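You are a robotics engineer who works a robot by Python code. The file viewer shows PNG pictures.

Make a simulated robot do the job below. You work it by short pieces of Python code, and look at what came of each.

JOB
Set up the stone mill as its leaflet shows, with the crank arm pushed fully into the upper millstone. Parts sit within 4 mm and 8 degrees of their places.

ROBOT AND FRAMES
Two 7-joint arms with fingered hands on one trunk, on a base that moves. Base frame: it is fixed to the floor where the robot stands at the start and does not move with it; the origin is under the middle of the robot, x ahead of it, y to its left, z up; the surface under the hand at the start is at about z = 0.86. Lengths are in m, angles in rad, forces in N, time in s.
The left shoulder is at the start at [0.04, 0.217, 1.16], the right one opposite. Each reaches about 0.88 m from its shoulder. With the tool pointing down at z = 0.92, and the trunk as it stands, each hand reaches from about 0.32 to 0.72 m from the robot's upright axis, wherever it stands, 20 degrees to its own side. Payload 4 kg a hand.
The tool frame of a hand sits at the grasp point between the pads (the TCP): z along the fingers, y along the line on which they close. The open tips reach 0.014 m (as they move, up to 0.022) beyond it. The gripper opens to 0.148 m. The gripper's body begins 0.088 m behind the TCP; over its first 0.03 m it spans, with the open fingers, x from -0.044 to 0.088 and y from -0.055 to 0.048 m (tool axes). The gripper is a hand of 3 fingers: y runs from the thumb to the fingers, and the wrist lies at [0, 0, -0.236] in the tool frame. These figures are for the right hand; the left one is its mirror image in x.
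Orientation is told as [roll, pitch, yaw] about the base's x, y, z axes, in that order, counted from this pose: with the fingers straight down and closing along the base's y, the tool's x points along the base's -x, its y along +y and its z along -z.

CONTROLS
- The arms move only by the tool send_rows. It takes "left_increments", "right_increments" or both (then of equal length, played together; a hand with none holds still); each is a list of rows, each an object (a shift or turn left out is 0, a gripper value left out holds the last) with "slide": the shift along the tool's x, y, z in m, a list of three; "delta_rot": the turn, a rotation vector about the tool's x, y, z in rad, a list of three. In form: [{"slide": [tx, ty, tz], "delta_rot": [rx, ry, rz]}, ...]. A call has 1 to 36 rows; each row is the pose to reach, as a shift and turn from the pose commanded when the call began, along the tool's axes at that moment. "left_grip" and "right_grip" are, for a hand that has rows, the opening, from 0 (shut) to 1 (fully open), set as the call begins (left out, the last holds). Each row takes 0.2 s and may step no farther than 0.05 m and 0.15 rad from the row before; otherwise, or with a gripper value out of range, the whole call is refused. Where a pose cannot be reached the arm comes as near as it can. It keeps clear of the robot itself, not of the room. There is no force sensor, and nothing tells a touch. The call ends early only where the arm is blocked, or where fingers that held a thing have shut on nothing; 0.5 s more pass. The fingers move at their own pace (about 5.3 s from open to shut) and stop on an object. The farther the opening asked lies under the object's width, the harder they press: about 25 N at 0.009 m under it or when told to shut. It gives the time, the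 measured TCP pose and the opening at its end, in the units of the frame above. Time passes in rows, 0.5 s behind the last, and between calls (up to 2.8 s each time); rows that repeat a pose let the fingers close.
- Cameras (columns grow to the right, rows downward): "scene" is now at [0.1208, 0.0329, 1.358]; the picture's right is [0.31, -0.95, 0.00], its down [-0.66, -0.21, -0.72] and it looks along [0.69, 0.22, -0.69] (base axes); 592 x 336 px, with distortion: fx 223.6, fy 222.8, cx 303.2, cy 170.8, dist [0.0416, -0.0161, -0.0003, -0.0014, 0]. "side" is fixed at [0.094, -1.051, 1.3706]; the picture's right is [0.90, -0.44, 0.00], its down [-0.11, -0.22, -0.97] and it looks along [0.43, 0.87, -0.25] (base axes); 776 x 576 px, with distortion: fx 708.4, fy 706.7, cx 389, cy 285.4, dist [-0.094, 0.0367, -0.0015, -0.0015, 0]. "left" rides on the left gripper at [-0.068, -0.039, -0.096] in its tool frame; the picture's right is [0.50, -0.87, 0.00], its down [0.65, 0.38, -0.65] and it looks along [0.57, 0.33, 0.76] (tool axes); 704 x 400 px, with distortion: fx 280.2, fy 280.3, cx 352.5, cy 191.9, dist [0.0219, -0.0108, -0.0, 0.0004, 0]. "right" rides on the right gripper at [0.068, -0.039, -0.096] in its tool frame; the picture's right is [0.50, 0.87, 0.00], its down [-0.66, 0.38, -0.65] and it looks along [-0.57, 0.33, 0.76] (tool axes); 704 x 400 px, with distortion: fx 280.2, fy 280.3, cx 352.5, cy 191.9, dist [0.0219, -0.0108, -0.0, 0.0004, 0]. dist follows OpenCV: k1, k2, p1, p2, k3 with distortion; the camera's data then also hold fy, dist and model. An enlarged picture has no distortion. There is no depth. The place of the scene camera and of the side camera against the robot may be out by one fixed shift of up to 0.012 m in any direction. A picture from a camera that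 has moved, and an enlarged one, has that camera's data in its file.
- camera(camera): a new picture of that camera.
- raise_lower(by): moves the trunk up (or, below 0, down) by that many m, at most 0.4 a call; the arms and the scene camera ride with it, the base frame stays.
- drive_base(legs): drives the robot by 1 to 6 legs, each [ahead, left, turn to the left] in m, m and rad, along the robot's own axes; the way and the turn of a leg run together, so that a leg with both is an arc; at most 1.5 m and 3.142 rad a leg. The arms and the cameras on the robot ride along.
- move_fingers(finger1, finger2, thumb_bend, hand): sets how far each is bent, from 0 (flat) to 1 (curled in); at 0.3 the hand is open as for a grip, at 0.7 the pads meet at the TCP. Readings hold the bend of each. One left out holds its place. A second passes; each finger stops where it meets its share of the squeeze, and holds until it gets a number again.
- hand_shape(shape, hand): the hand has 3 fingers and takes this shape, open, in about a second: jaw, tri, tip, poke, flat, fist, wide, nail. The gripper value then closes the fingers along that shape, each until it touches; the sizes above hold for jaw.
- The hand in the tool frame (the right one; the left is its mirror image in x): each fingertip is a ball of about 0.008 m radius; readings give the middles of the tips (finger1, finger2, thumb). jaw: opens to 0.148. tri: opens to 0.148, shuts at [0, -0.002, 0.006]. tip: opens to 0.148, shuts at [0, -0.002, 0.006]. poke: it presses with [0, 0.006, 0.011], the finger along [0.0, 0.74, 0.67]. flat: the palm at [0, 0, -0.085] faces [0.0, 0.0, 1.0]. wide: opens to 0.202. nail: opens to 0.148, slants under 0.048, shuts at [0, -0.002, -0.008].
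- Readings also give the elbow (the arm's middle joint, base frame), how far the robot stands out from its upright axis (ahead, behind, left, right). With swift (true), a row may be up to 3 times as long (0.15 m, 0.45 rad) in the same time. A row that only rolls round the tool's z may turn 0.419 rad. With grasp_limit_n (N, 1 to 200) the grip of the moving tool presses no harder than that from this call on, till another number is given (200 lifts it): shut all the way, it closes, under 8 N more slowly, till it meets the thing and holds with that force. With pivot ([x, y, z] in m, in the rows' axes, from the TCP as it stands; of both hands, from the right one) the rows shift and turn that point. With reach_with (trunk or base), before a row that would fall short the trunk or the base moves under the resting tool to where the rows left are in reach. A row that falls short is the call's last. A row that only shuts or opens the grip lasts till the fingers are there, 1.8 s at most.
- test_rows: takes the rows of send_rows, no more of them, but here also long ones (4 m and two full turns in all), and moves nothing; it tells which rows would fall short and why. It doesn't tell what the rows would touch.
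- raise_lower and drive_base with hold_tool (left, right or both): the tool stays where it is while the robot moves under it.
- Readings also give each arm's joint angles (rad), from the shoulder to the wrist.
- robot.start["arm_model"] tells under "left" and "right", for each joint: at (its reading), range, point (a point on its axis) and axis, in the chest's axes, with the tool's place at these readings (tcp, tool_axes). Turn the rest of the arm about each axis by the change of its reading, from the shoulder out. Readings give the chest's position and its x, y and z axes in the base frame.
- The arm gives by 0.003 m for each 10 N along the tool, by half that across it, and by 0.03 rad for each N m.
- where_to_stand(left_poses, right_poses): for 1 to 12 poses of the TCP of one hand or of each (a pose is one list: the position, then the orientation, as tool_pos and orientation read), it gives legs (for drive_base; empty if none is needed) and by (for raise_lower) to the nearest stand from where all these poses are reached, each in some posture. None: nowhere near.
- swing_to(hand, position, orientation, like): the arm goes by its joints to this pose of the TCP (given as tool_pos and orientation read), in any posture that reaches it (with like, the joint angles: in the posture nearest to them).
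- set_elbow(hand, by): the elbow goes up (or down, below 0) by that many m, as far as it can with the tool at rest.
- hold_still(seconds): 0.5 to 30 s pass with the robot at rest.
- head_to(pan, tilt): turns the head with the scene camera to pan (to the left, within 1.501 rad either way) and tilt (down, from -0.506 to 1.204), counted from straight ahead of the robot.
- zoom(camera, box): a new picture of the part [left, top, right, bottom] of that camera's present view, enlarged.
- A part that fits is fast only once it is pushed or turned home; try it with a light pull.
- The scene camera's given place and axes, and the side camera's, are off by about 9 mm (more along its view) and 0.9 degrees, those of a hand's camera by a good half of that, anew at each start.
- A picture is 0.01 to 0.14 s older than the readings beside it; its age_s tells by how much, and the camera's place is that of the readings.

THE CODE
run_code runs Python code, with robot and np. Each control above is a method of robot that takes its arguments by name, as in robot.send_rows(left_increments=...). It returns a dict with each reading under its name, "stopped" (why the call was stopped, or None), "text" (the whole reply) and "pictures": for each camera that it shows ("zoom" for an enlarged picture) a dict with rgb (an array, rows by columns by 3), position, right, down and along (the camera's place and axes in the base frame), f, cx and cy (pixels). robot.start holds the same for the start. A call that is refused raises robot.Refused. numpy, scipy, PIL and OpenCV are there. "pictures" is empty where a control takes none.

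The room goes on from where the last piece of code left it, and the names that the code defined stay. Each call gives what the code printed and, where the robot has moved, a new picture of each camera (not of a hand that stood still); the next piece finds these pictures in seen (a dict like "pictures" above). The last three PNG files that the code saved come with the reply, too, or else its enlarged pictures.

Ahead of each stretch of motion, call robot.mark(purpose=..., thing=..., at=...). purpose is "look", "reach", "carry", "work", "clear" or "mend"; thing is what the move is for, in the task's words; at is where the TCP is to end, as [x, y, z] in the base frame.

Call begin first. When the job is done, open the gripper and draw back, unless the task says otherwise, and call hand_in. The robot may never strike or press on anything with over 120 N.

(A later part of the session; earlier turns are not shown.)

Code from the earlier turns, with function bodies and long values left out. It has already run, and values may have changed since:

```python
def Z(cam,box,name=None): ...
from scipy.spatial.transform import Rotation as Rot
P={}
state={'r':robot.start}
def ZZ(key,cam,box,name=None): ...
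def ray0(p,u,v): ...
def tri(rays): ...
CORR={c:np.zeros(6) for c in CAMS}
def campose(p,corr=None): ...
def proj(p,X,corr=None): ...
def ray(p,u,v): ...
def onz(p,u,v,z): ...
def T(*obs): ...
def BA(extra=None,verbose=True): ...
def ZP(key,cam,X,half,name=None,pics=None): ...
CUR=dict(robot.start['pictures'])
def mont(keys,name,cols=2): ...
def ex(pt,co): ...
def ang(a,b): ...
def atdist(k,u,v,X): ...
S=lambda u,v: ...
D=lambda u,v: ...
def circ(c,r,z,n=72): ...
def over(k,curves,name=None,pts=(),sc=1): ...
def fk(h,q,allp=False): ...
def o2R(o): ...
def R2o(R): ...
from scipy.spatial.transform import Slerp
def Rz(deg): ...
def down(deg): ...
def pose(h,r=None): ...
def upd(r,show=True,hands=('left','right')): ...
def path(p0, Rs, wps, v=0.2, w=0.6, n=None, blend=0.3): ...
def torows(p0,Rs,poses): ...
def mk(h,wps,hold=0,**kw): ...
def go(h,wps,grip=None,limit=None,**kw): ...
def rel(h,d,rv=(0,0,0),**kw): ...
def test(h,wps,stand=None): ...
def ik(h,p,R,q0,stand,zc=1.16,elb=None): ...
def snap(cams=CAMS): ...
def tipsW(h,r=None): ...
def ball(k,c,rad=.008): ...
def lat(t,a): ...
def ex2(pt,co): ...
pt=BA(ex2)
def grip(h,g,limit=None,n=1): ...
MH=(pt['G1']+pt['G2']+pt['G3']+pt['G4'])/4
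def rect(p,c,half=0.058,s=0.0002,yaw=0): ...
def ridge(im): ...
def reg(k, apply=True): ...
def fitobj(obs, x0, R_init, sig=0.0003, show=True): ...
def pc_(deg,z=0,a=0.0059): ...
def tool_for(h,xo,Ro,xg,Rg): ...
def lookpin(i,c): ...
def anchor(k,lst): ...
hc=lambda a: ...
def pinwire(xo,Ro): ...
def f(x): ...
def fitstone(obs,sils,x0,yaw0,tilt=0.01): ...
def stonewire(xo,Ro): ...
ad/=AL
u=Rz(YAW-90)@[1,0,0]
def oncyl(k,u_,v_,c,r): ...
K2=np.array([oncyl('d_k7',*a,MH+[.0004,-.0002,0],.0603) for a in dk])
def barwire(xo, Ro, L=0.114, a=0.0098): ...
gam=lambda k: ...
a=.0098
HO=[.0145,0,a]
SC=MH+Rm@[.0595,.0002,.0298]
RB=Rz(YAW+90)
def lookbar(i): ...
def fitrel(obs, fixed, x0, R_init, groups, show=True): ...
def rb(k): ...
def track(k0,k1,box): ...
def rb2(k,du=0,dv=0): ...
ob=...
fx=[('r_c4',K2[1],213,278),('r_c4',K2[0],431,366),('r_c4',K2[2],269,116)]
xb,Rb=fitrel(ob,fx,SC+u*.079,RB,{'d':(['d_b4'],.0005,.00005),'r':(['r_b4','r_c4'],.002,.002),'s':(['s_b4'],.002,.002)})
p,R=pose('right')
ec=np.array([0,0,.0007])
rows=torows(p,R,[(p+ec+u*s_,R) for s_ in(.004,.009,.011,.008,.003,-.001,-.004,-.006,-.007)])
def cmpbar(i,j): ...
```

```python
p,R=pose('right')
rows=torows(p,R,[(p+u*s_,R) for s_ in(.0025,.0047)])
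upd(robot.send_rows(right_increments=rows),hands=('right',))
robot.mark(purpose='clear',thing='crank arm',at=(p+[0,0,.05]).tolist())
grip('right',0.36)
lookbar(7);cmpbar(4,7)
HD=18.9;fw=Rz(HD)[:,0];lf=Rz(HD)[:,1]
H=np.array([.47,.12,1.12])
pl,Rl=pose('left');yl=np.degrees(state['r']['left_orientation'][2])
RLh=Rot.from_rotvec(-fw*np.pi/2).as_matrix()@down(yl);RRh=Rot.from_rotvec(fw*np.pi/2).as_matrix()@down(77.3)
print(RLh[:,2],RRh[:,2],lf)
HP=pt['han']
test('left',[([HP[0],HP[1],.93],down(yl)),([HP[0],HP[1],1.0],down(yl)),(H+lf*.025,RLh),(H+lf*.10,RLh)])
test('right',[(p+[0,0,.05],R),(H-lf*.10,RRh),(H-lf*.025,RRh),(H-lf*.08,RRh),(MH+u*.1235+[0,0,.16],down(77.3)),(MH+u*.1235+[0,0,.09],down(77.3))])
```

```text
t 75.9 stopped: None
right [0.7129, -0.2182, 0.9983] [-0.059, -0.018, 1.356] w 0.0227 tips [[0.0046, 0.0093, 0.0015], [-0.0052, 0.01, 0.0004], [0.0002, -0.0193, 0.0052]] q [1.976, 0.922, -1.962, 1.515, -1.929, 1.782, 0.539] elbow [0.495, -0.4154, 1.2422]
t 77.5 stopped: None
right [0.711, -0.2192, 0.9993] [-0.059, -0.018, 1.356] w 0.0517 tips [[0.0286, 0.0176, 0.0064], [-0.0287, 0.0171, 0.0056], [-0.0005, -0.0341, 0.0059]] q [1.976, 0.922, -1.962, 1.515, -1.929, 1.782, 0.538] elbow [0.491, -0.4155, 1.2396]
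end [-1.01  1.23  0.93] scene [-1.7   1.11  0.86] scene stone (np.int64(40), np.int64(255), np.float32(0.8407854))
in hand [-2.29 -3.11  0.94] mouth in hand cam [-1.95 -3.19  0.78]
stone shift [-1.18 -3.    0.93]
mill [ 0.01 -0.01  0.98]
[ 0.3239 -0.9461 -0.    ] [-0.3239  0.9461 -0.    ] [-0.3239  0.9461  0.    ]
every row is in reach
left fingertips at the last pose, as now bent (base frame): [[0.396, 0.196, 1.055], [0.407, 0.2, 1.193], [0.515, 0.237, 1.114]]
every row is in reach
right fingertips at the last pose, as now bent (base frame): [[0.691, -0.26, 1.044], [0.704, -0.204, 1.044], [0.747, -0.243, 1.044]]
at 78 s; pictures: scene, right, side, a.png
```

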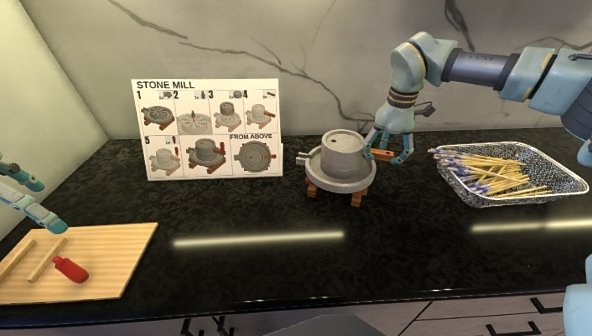

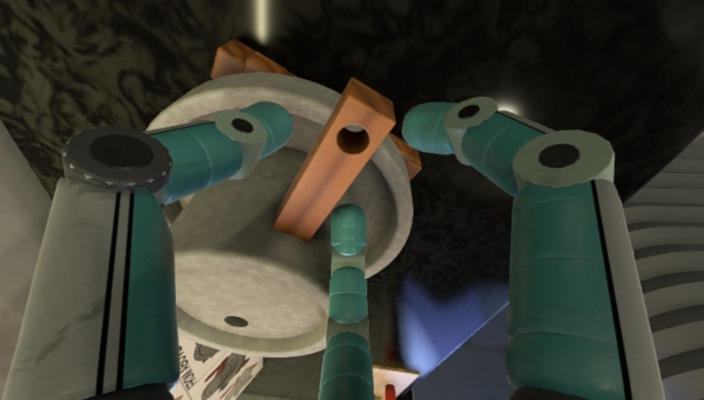

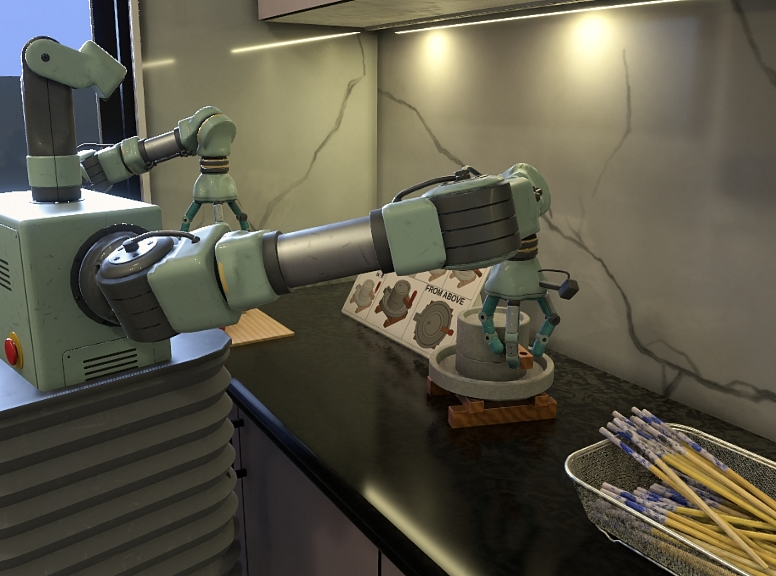

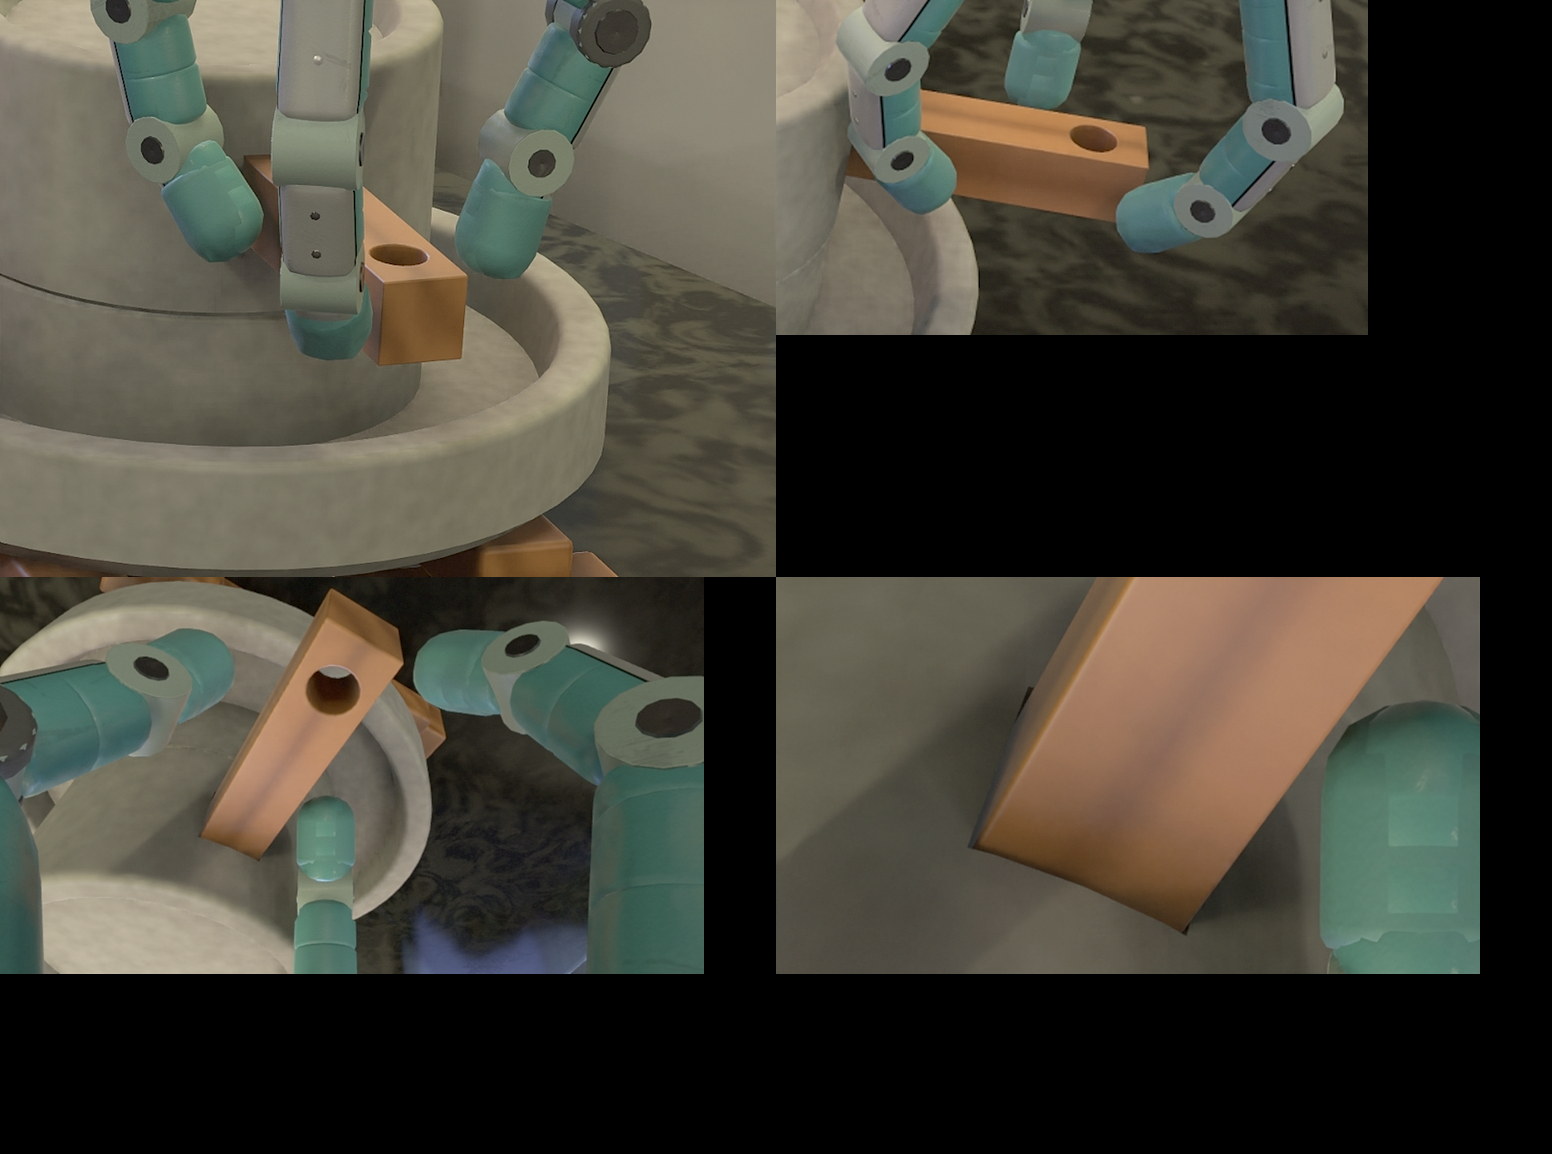

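```python
ob=[('d_b7',[0,a,a],384,282.5),('d_b7',[0,-a,a],467,276),('d_b7',[0,-a,-a],462,358),('d_b7',[0,a,-a],379,365),('d_b7',HO,398,255),
('r_b7',[0,-a,-a],331,11),('r_b7',[0,a,-a],399,52),('r_b7',[0,a,a],404,87),('r_b7',HO,333,114),('s_b7',HO,317.5,138.5),('s_b7',[0,-a,a],370,127),('s_b7',[0,a,a],373,167)]
fx=[('r_c7',K2[1],192,270),('r_c7',K2[0],411,359),('r_c7',K2[2],252,109)]
xb,Rb=fitrel(ob,fx,SC+u*.079,RB,{'d':(['d_b7'],.0001,.00005),'r':(['r_b7','r_c7'],.002,.002),'s':(['s_b7'],.002,.002)})
HH=xb+Rb@HO;print('end rel. mouth',RB.T@(xb-SC),'hole',HH)
def both(wl,wr,gl=None,gr=None,limit=None,n=None,**kw):
    N=max(len(mk('left',wl,**kw)),len(mk('right',wr,**kw)),n or 0)
    while True:
        a_=mk('left',wl,n=N,**kw);b_=mk('right',wr,n=N,**kw)
        if len(a_)==len(b_):break
        N=max(len(a_),len(b_))
    t=robot.test_rows(left_increments=a_,right_increments=b_)['text'];print(N,t);assert t.startswith('every row')
    kw2=dict(left_increments=a_,right_increments=b_)
    if gl is not None:kw2['left_grip']=gl
    if gr is not None:kw2['right_grip']=gr
    if limit is not None:kw2['grasp_limit_n']=limit
    return upd(robot.send_rows(**kw2))
ZP('l_h0','left',HP-[0,0,.03],36);print(proj(P['l_h0'],HP));over('l_h0',[circ(HP,.0041,HP[2]),circ(HP,.011,.9335)],'b.png')
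p,R=pose('right')
robot.mark(purpose='reach',thing='handle',at=[HP[0],HP[1],.9305])
both([([HP[0],HP[1],1.0],down(yl)),([HP[0],HP[1],.948],down(yl))],
     [(p+u*.004+RB[:,1]*.003+[0,0,.035],R),(p+[-.01,0,.085],R),(H-lf*.11,RRh)],gl=0.27,n=19)
snap()
cc=HP-[0,0,.02]
ZP('l_h1','left',cc,75);ZP('s_h1','scene',cc,26);ZP('d_h1','side',cc,26);ZP('r_h1','right',cc,40) if 0<proj(CUR['right'],cc)[1]<400 else None
mont([over(k,[circ(HP,.0041,HP[2]),circ(HP,.011,.9335)]+[ball(k,t) for t in tipsW('left')]) for k in('l_h1','s_h1','d_h1')],'a.png')
```

```text
res [ 0.3 -0.2  0.1 -0.8 -0.5  0.2  0.1  0.6  0.4  0.3  1.1  0.  -0.6  0.  -0.2 -0.5 -0.1  1.  -0.2 -0.3  0.2 -0.3  0.   0.6 -0.1 -0.4  0.1  0.5 -0.
 -0.3]
d [-0.  0.  0.  0.  0.  0.]
r [ 0.     -0.0001  0.0001  0.0002 -0.0003  0.0005]
s [ 0.0008  0.0009  0.0003  0.0003 -0.0003  0.0007]
pos [ 0.7111 -0.2496  0.988 ] rpy [-0.2608 -0.6896 77.5962]
end rel. mouth [-0.0784 -0.0006 -0.0016] hole [ 0.7141 -0.2356  0.998 ]
[352.6926 268.1612]
19 every row is in reach
left fingertips at the last pose, as now bent (base frame): [[0.343, 0.492, 0.943], [0.399, 0.365, 0.943], [0.481, 0.476, 0.943]]
right fingertips at the last pose, as now bent (base frame): [[0.476, 0.012, 1.105], [0.505, 0.022, 1.154], [0.532, 0.031, 1.103]]
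t 82.5 stopped: None
left [0.4076, 0.4442, 0.9493] [0.0, 0.002, 1.988] w 0.0396 tips [[-0.0242, 0.0142, 0.0055], [0.024, 0.015, 0.0059], [0.0002, -0.0276, 0.0061]] q [1.482, 1.045, -1.347, 1.82, -2.316, 2.131, 0.113] elbow [0.1401, 0.5306, 1.1454]
right [0.5064, 0.0146, 1.1199] [1.572, -1.019, 0.328] w 0.0518 tips [[0.0304, 0.0173, 0.0061], [-0.0304, 0.0177, 0.0063], [-0.0005, -0.0341, 0.0059]] q [1.312, 1.1, -1.354, 2.042, -0.354, 0.742, 0.422] elbow [0.4641, -0.4639, 1.1148]
at 83 s; pictures: scene, right, left, side, b.png, a.png
```

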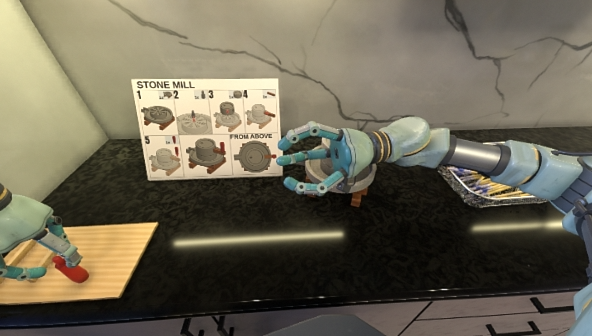

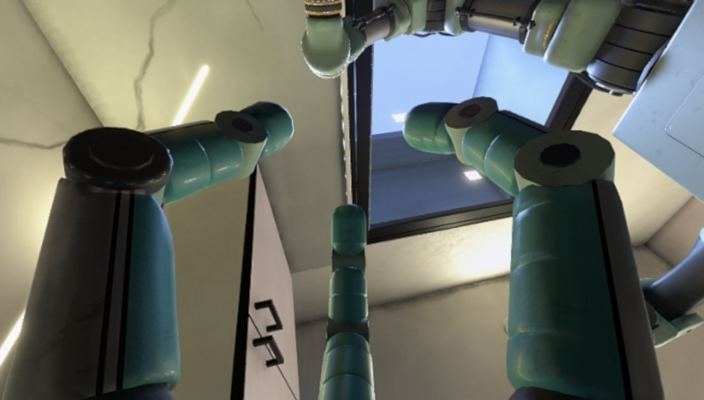

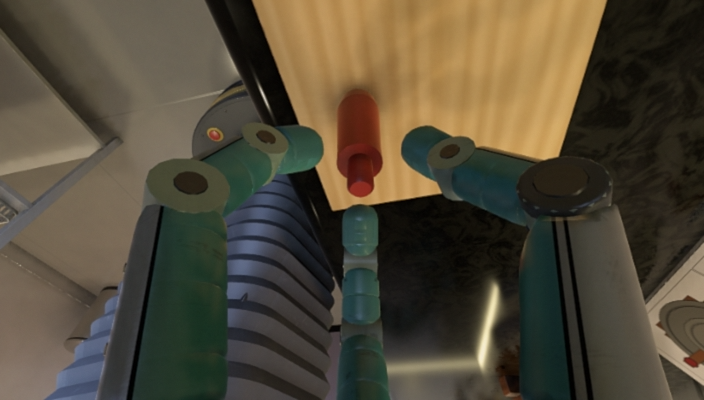

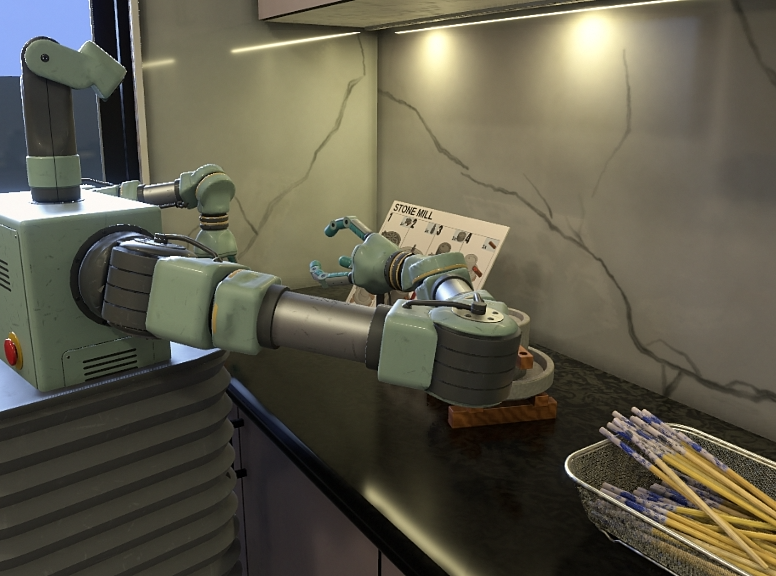

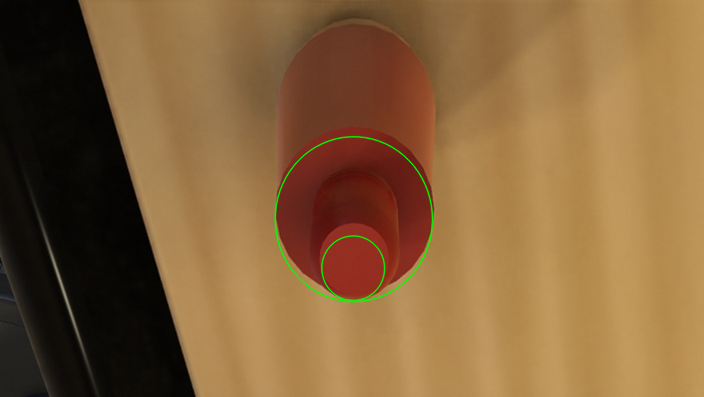

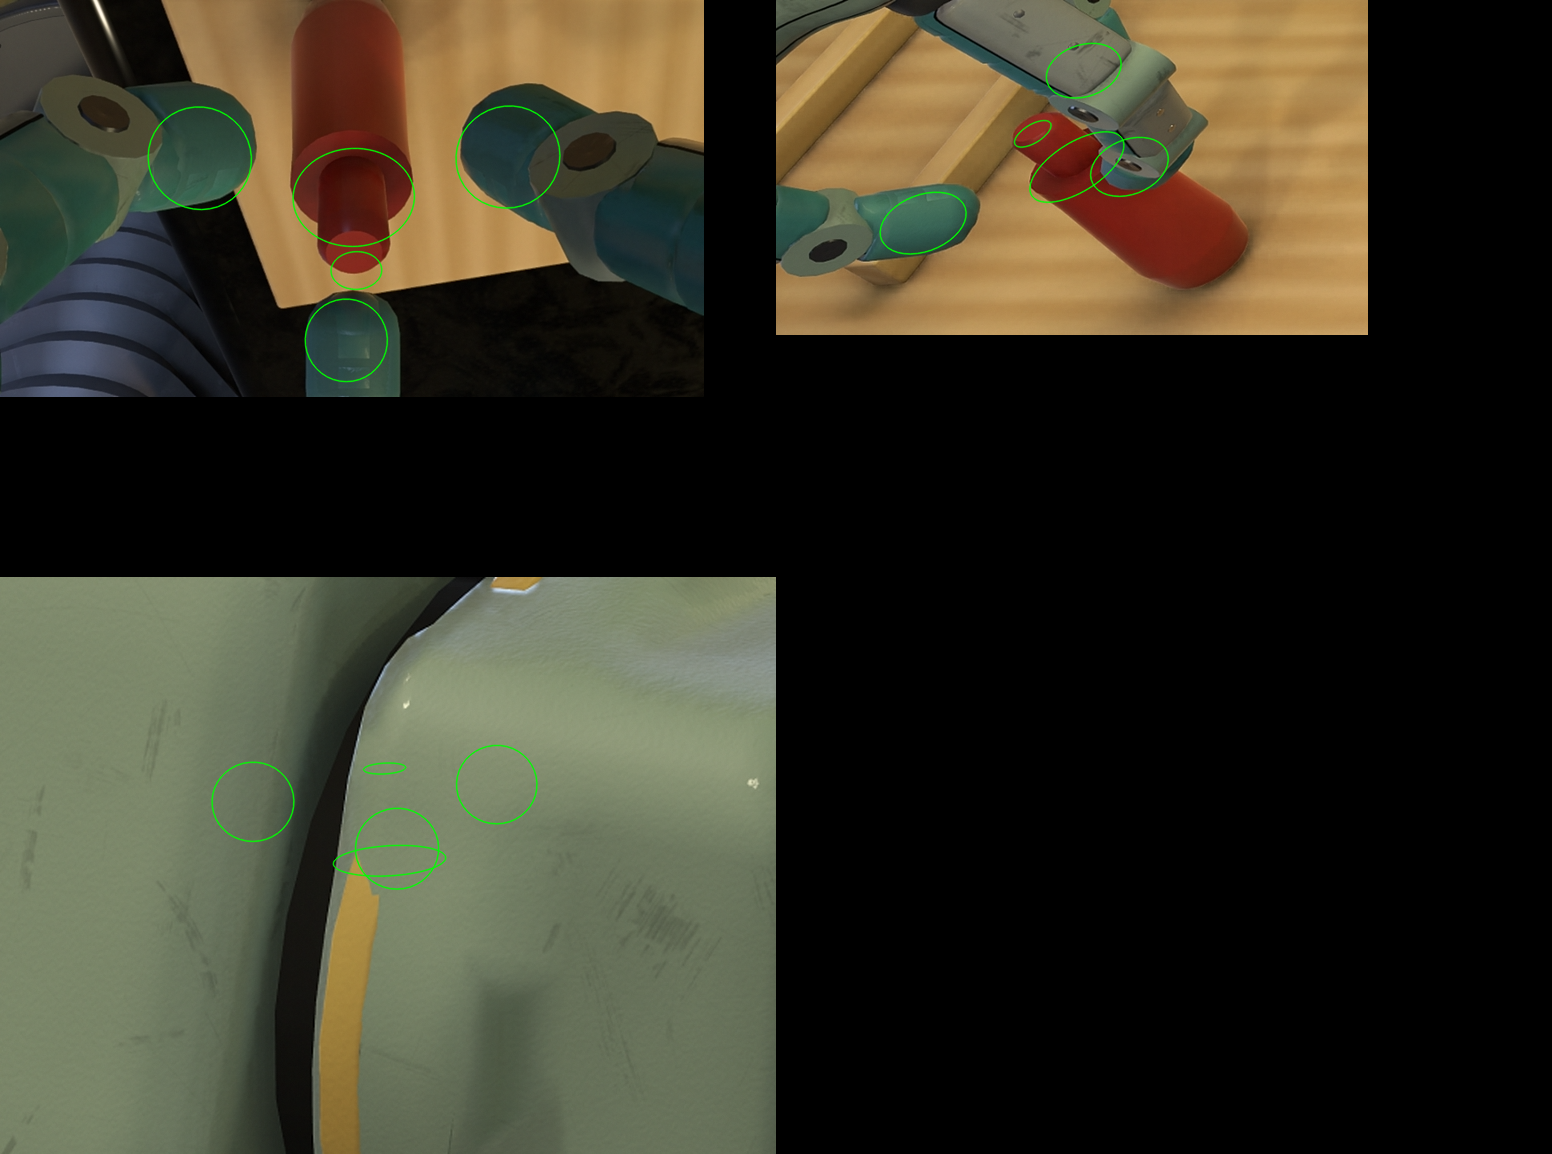

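```python
def meancam(h):
    o=[];Rs=[]
    seen_=set()
    for k,p_ in P.items():
        if p_['cam']==h and 'state' in p_ and k[2] in 'abhps' and k[-1].isdigit():
            t=p_['state'].get('time')
            if t in seen_:continue
            seen_.add(t);pp,RR=pose(h,p_['state']);oc,Rc=campose(p_);o.append(RR.T@(oc-pp));Rs.append(RR.T@Rc)
    print(h,len(o),np.mean(o,0),np.std(o,0));return np.median(o,0),Rot.from_matrix(np.array(Rs)).mean().as_matrix()
CT={h:meancam(h) for h in('left','right')}
for h in CT:
    nom=np.array([-.068 if h=='left' else .068,-.039,-.096]);print(nom+CT[h][1]@CORR[h][:3]);CT[h]=(nom+CT[h][1]@CORR[h][:3],CT[h][1])
def tray(k,u_,v_):
    p_=P[k];o,Rc=CT[p_['cam']];d=Rc@np.array([(u_-p_['cx'])/p_['f'],(v_-p_['cy'])/p_['f'],1]);return o,d/np.linalg.norm(d)
def tz(k,u_,v_,z): o,d=tray(k,u_,v_);return o+d*(z-o[2])/d[2]
print('pin top when held',tz('l_t4',354.5,359,-.003))
p,R=pose('left');print(p,CUR['left']['position']-R@[-.068,-.039,-.096])
oc,e=tri([(HP,ray('l_h1',354,252)[1]),(np.array([HP[0],HP[1],.9335]),ray('l_h1',351.5,181)[1]),(pt['Bnr'],ray('l_h1',280,307)[1])]);print('tcp from board',oc-R@CT['left'][0],e)
for z in(.9485,.9495,.9505,.9515):print(z,R@tz('l_h1',354,252,z-HP[2]))
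```

```text
left 10 [-0.0684 -0.0361 -0.0945] [0.0009 0.0008 0.0008]
right 14 [ 0.0636 -0.0343 -0.0936] [0.0011 0.0014 0.001 ]
[-0.0688 -0.0363 -0.0937]
[ 0.0636 -0.0331 -0.0937]
pin top when held [ 0.0004  0.0001 -0.003 ]
[0.4076 0.4442 0.9493] [0.4071 0.445  0.9488]
tcp from board [0.4069 0.4401 0.9476] [0.00012706647143604814, 0.00010713524620435975, 0.00023406353339972685]
0.9485 [0.0005 0.0018 0.0043]
0.9495 [0.0005 0.0009 0.0033]
0.9505 [0.0004 0.0001 0.0023]
0.9515 [ 0.0003 -0.0008  0.0013]
at 83 s; pictures: none, as the robot has not moved
```

```python
rel('left',[.0006,.0019,-.0195],n=4,grip=0.21)
grip('left',0,limit=12)
snap()
ZP('l_h2','left',cc,85);ZP('s_h2','scene',cc,26)
mont(['l_h2','s_h2'],'a.png')
```

```text
t 83.9 stopped: None
left [0.4085, 0.4463, 0.9288] [-0.001, 0.002, 1.988] w 0.0298 tips [[-0.0207, 0.0118, 0.0062], [0.0212, 0.0115, 0.0065], [0.0002, -0.0238, 0.0058]] q [1.431, 1.047, -1.344, 1.813, -2.321, 2.079, 0.133] elbow [0.1434, 0.5309, 1.1373]
t 85.3 stopped: None
left [0.4086, 0.4462, 0.9287] [0.0, 0.002, 1.988] w 0.0168 tips [[-0.0135, 0.0082, 0.006], [0.0151, 0.0082, 0.006], [-0.0002, -0.0147, 0.0062]] q [1.429, 1.047, -1.344, 1.813, -2.321, 2.079, 0.133] elbow [0.1434, 0.5309, 1.1373]
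at 85 s; pictures: scene, left, side, a.png
```

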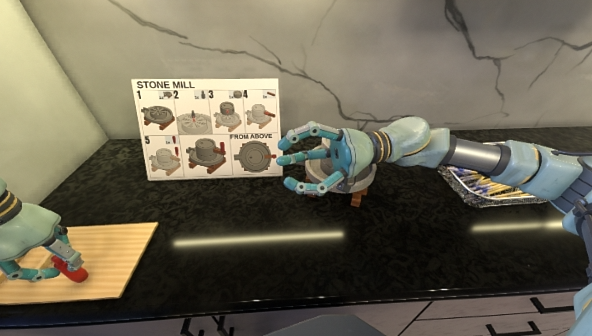

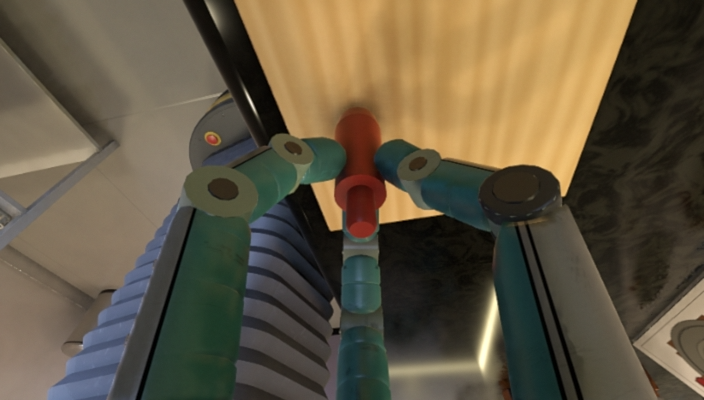

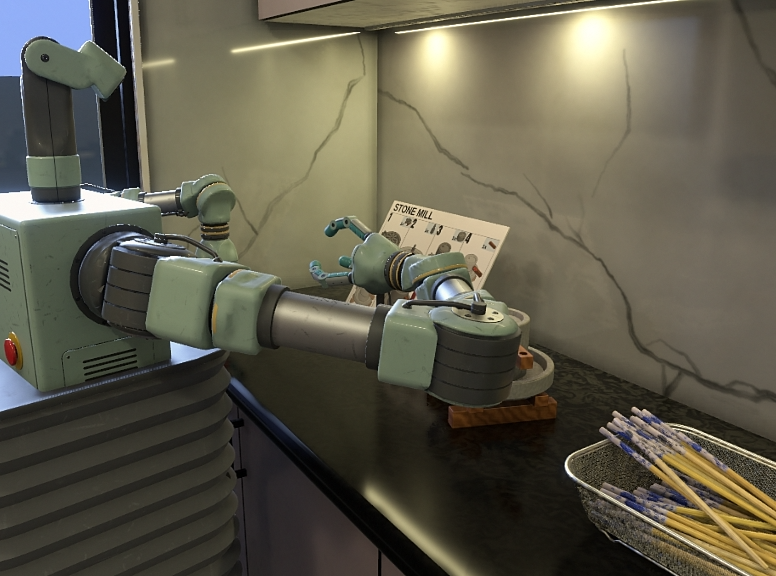

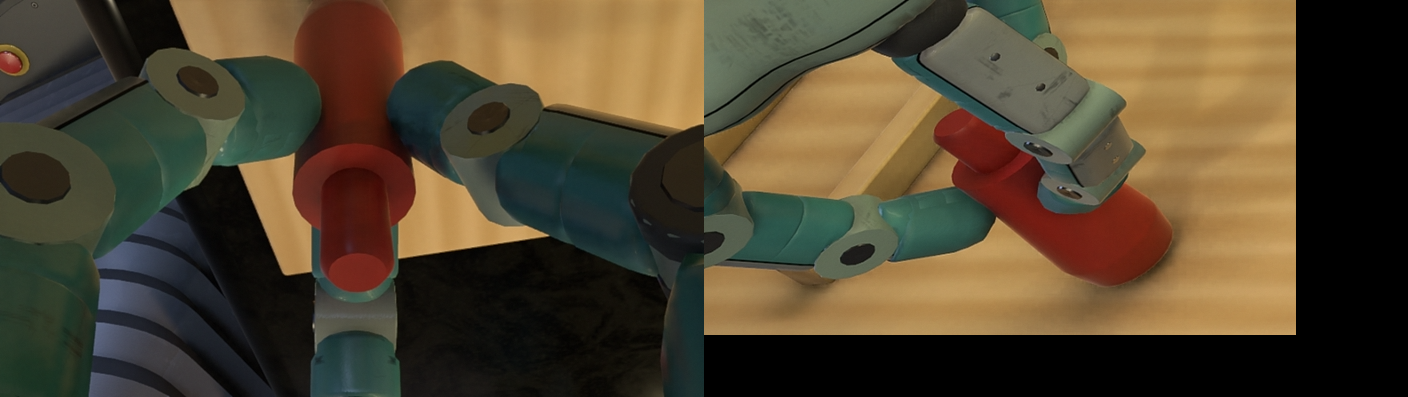

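```python
pr,Rr=pose('right');pl,Rl=pose('left');zr=Rr[:,2]
def align(a_,b_):
    v=np.cross(a_,b_);return Rot.from_rotvec(v/np.linalg.norm(v)*np.arctan2(np.linalg.norm(v),a_@b_)).as_matrix()
RLh=align(Rl[:,2],-zr)@Rl
robot.mark(purpose='carry',thing='handle',at=(pr+zr*.05).tolist())
half=Slerp([0,1],Rot.from_matrix([Rl,RLh]))
wp=[(pl+[0,0,.05],Rl),(pr+zr*.25+[0,0,-.035],half(.6).as_matrix()),(pr+zr*.125,RLh),(pr+zr*.088,RLh)]
rows=mk('left',wp);t=robot.test_rows(left_increments=rows)['text'];print(len(rows),t);assert t.startswith('every row')
upd(robot.send_rows(left_increments=rows))
def lookh(i):
    snap();pr,Rr=pose('right');pl,Rl=pose('left');c=(pr+pl)/2
    ZP(f's_g{i}','scene',c,36);ZP(f'd_g{i}','side',c,36);ZZ(f'r_g{i}','right',[140,30,560,268]);ZZ(f'l_g{i}','left',[150,30,570,268])
    return [f's_g{i}',f'd_g{i}',f'r_g{i}',f'l_g{i}']
ks=lookh(1);mont([gam(k) for k in ks],'a.png')
```

```text
19 every row is in reach
left fingertips at the last pose, as now bent (base frame): [[0.471, 0.089, 1.107], [0.473, 0.09, 1.136], [0.494, 0.097, 1.119]]
t 89.6 stopped: None
left [0.477, 0.0983, 1.1222] [1.584, 1.481, -2.796] w 0.0168 tips [[-0.0135, 0.0082, 0.006], [0.0151, 0.0082, 0.006], [-0.0002, -0.0147, 0.0062]] q [0.789, 0.597, -0.548, 2.091, -1.461, 1.004, 0.812] elbow [0.2046, 0.4369, 0.9567]
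right [0.5072, 0.014, 1.1197] [1.573, -1.019, 0.327] w 0.0518 tips [[0.0304, 0.0173, 0.0061], [-0.0304, 0.0177, 0.0063], [-0.0005, -0.0341, 0.0059]] q [1.312, 1.1, -1.354, 2.042, -0.354, 0.742, 0.424] elbow [0.4635, -0.4637, 1.1139]
at 90 s; pictures: scene, left, side, a.png
```

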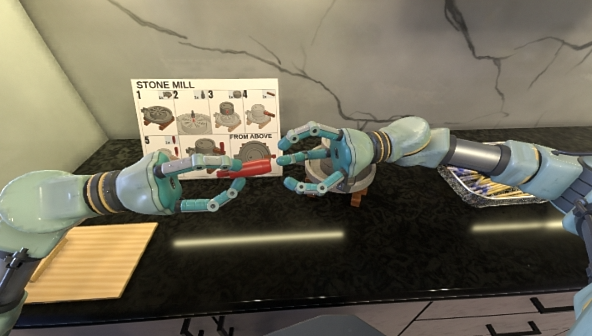

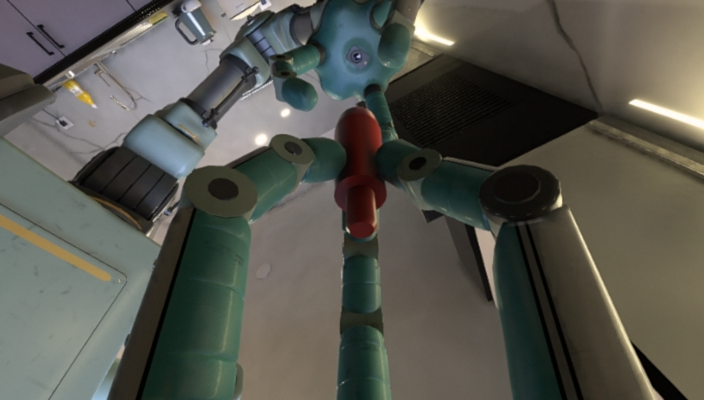

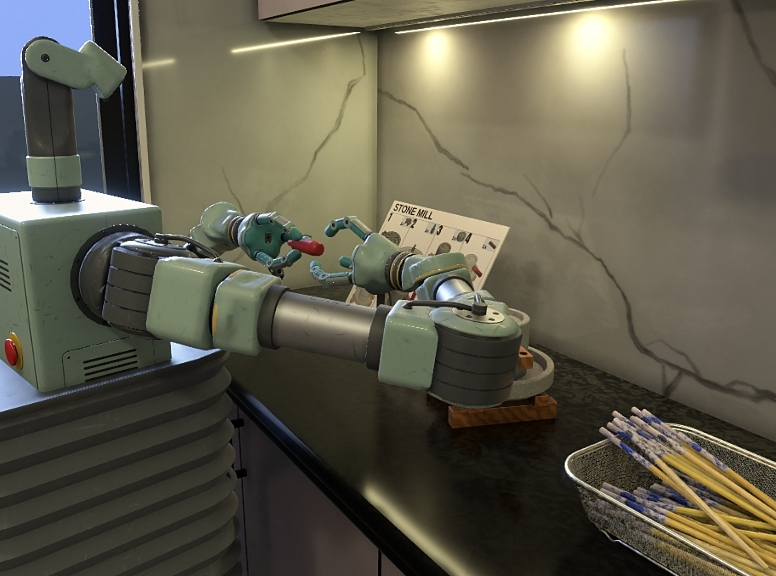

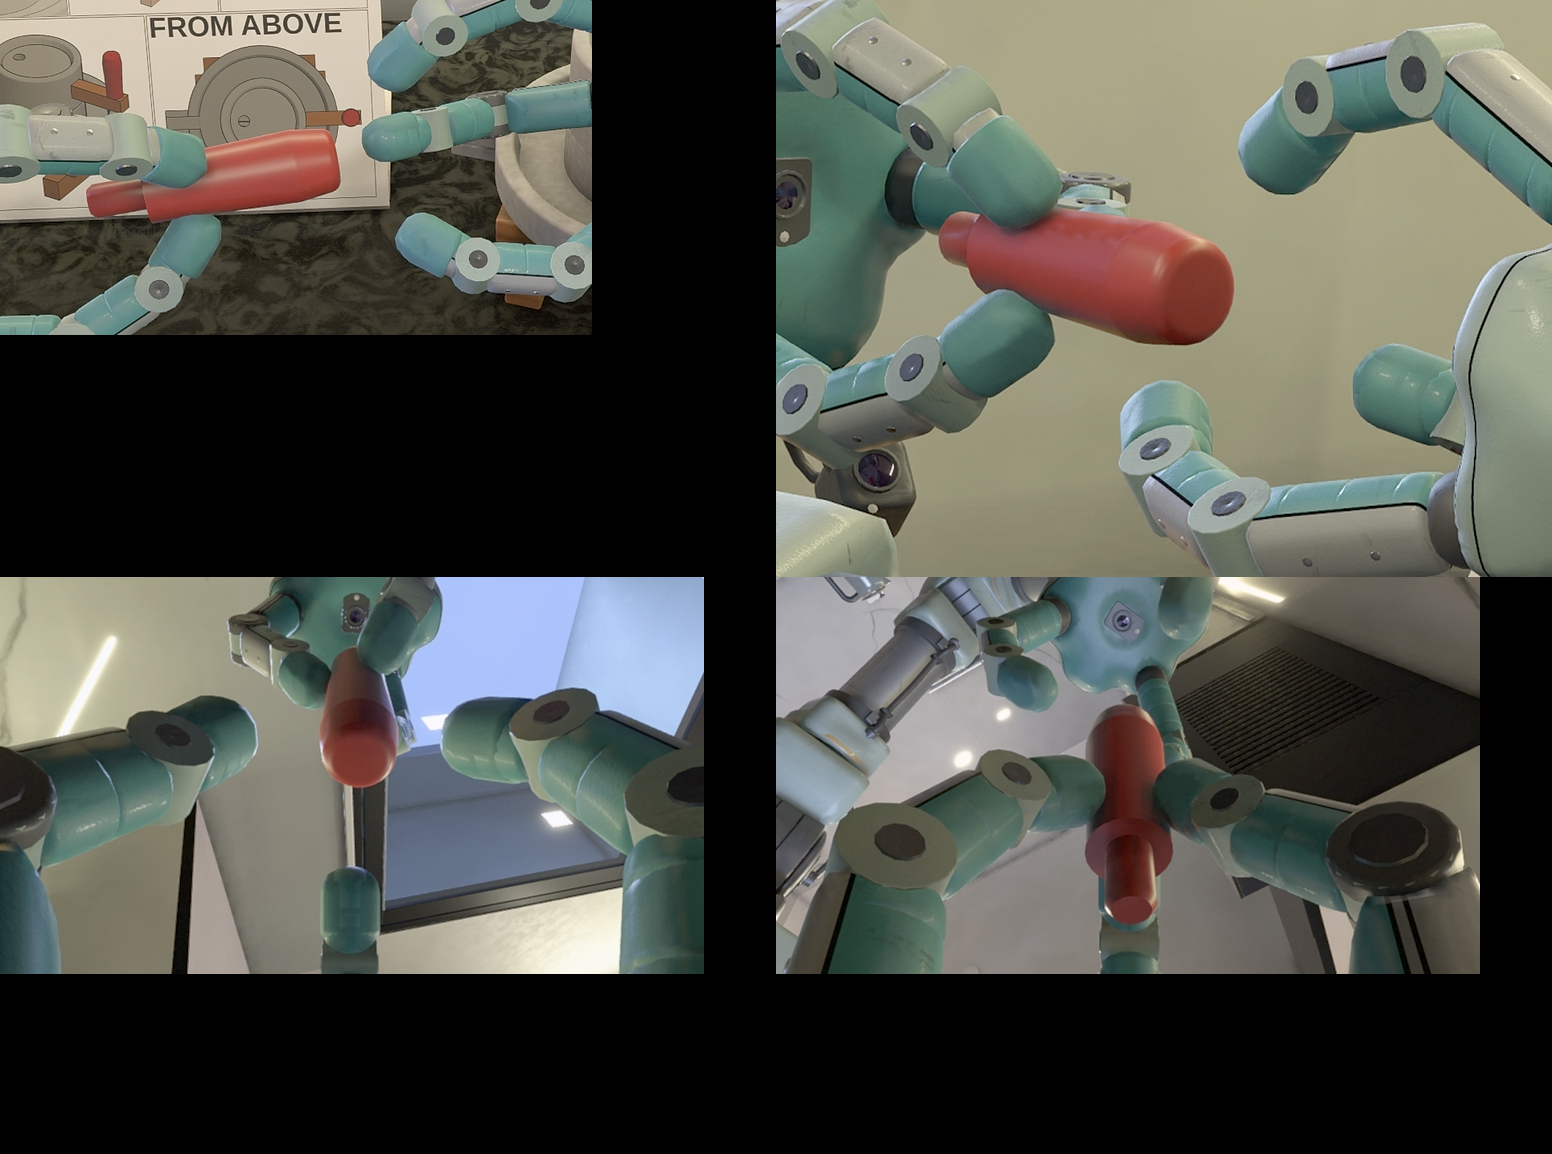

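```python
pr,Rr=pose('right');pl,Rl=pose('left')
print('by readings',Rr.T@(pl+Rl[:,2]*.062-pr),Rr.T@Rl[:,2])
E,e=T(('s_g1',337,163),('d_g1',430,291));print('fixed cams',Rr.T@(E-pr),e)
for n,ob in {'F2d':[('s_g1',446,36),('d_g1',531,96)],'F1d':[('s_g1',478,259),('d_g1',379,448)],'F1m':[('s_g1',574,265),('d_g1',452,504)]}.items():
    X,e=T(*ob);t=Rr.T@(X-pr);print(n,t,e,lat(t,150 if n[1]=='2' else 30).round(4))
for z in(.025,.027,.029):print(tz('r_g1',358,183,z))
print('left palm',tz('r_g1',353,39,.089+.087))
print('peg in left',tz('l_g1',355,332,-.024),'right palm in left',tz('l_g1',346,44,.089+.087), Rl.T@(pr-Rr[:,2]*.087-pl))
def hwire(base,ax):
    # base: middle of the thick end; ax: towards the peg
    Q=align(np.array([1e-6,0,1.]),ax)
    return [base+circ([0,0],r_,z_)@Q.T for r_,z_ in((.0095,0),(.01285,.0155),(.011,.0668),(.00585,.0668),(.00585,.0838),(.0041,.086))]
mont([over(k,hwire(pl+Rl[:,2]*.062,-Rl[:,2])) for k in ks],'a.png')
```

```text
by readings [-0.0016  0.0023  0.0275] [-0.0039 -0.0018 -1.    ]
fixed cams [-0.0009  0.003   0.0298] [0.001 0.001]
F2d [-0.0392  0.0323 -0.01  ] [0.0002 0.0002] -0.0084
F1d [ 0.0382  0.0318 -0.0096] [0.0004 0.0004] 0.0084
F1m [ 0.0459  0.0368 -0.0422] [0.0004 0.0004] 0.0089
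[0.0032 0.0028 0.025 ]
[0.0022 0.0034 0.027 ]
[0.0012 0.004  0.029 ]
left palm [0.0008 0.0017 0.176 ]
peg in left [ 0.0009  0.0002 -0.024 ] right palm in left [-0.0038 -0.0023  0.176 ] [-0.0027 -0.001   0.1765]
at 90 s; pictures: a.png
```

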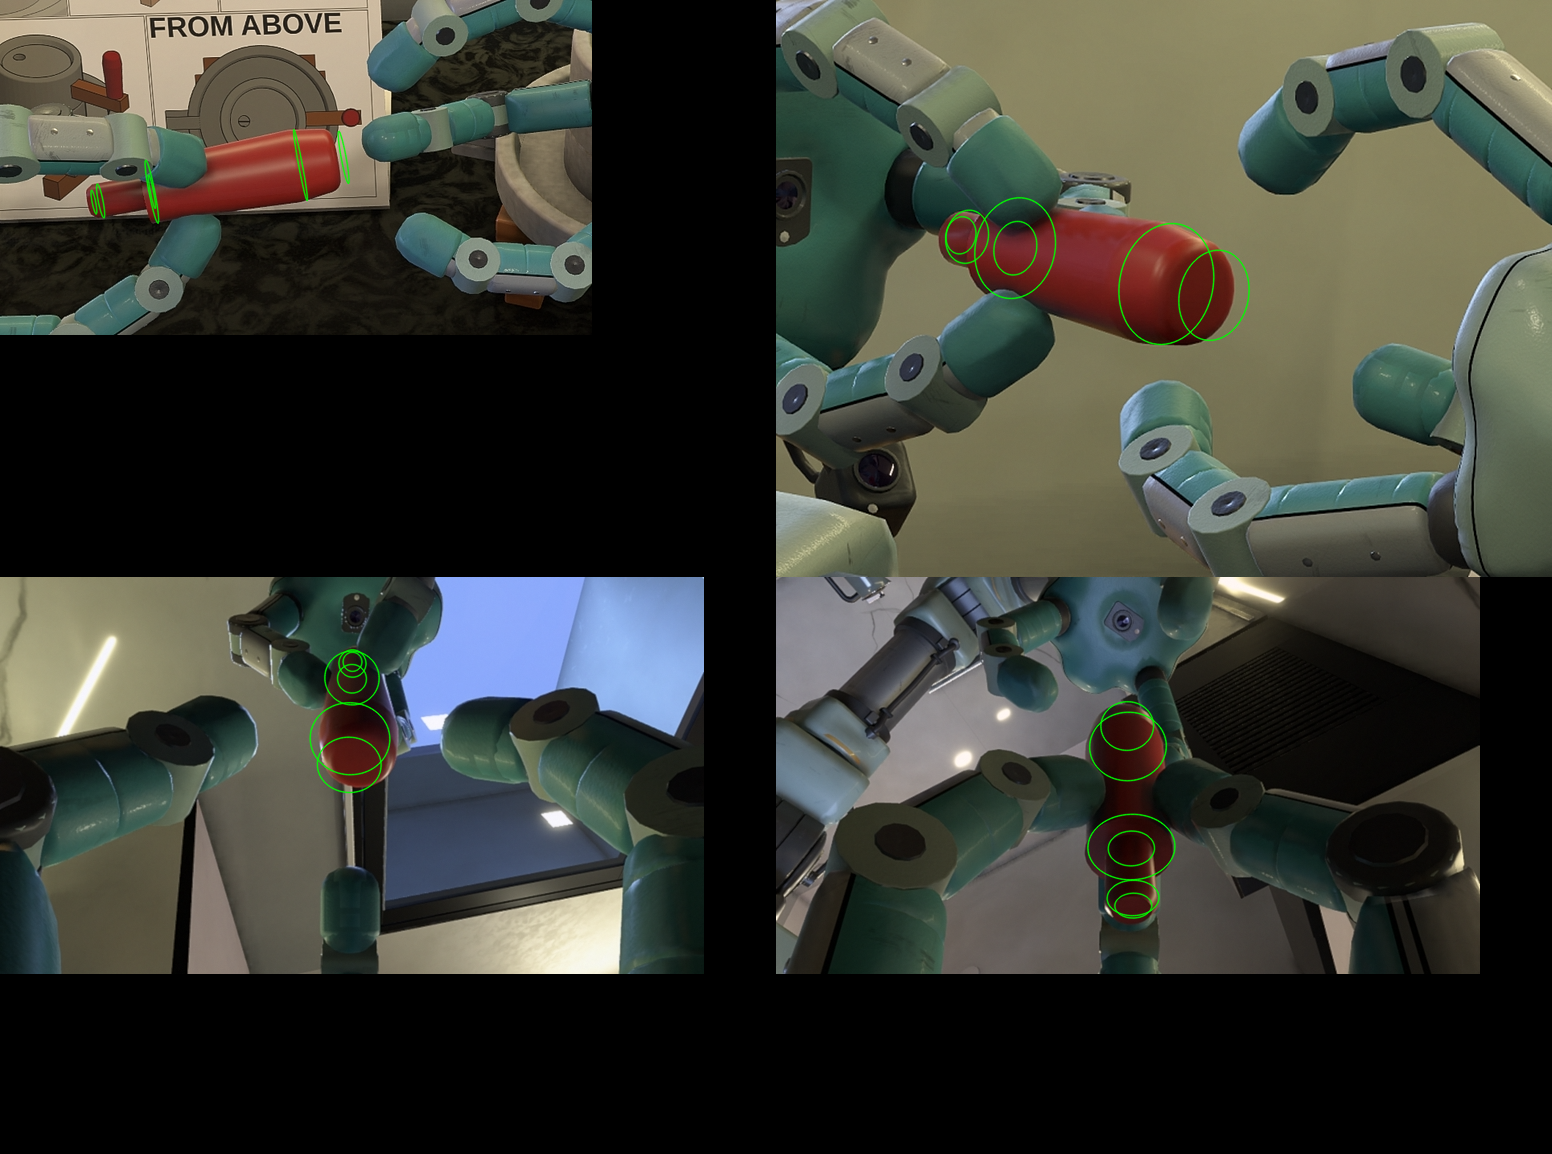

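```python
tg=pr+Rr@[.0002,.0033,.045]
robot.mark(purpose='reach',thing='handle',at=tg.tolist())
rows=mk('right',[(pr+Rr@[.0002,.0033,.02],Rr),(tg,Rr)],v=0.07);t=robot.test_rows(right_increments=rows)['text'];print(t);assert t.startswith('every row')
upd(robot.send_rows(right_increments=rows,right_grip=0.235),hands=('right',))
ks=lookh(2);mont([gam(k) for k in ks],'a.png')
pr,Rr=pose('right');pl,Rl=pose('left');print(Rr.T@(pl+Rl[:,2]*.062-pr))
```

```text
every row is in reach
right fingertips at the last pose, as now bent (base frame): [[0.459, 0.053, 1.105], [0.488, 0.063, 1.156], [0.515, 0.072, 1.104]]
t 91.5 stopped: None
right [0.4883, 0.0563, 1.1221] [1.573, -1.019, 0.327] w 0.0349 tips [[0.0221, 0.0136, 0.006], [-0.0222, 0.0132, 0.006], [0.0001, -0.0256, 0.0055]] q [1.342, 1.004, -1.386, 2.093, -0.356, 0.569, 0.517] elbow [0.4881, -0.4372, 1.1114]
[-0.0017 -0.0027 -0.0183]
at 92 s; pictures: scene, right, side, a.png
```

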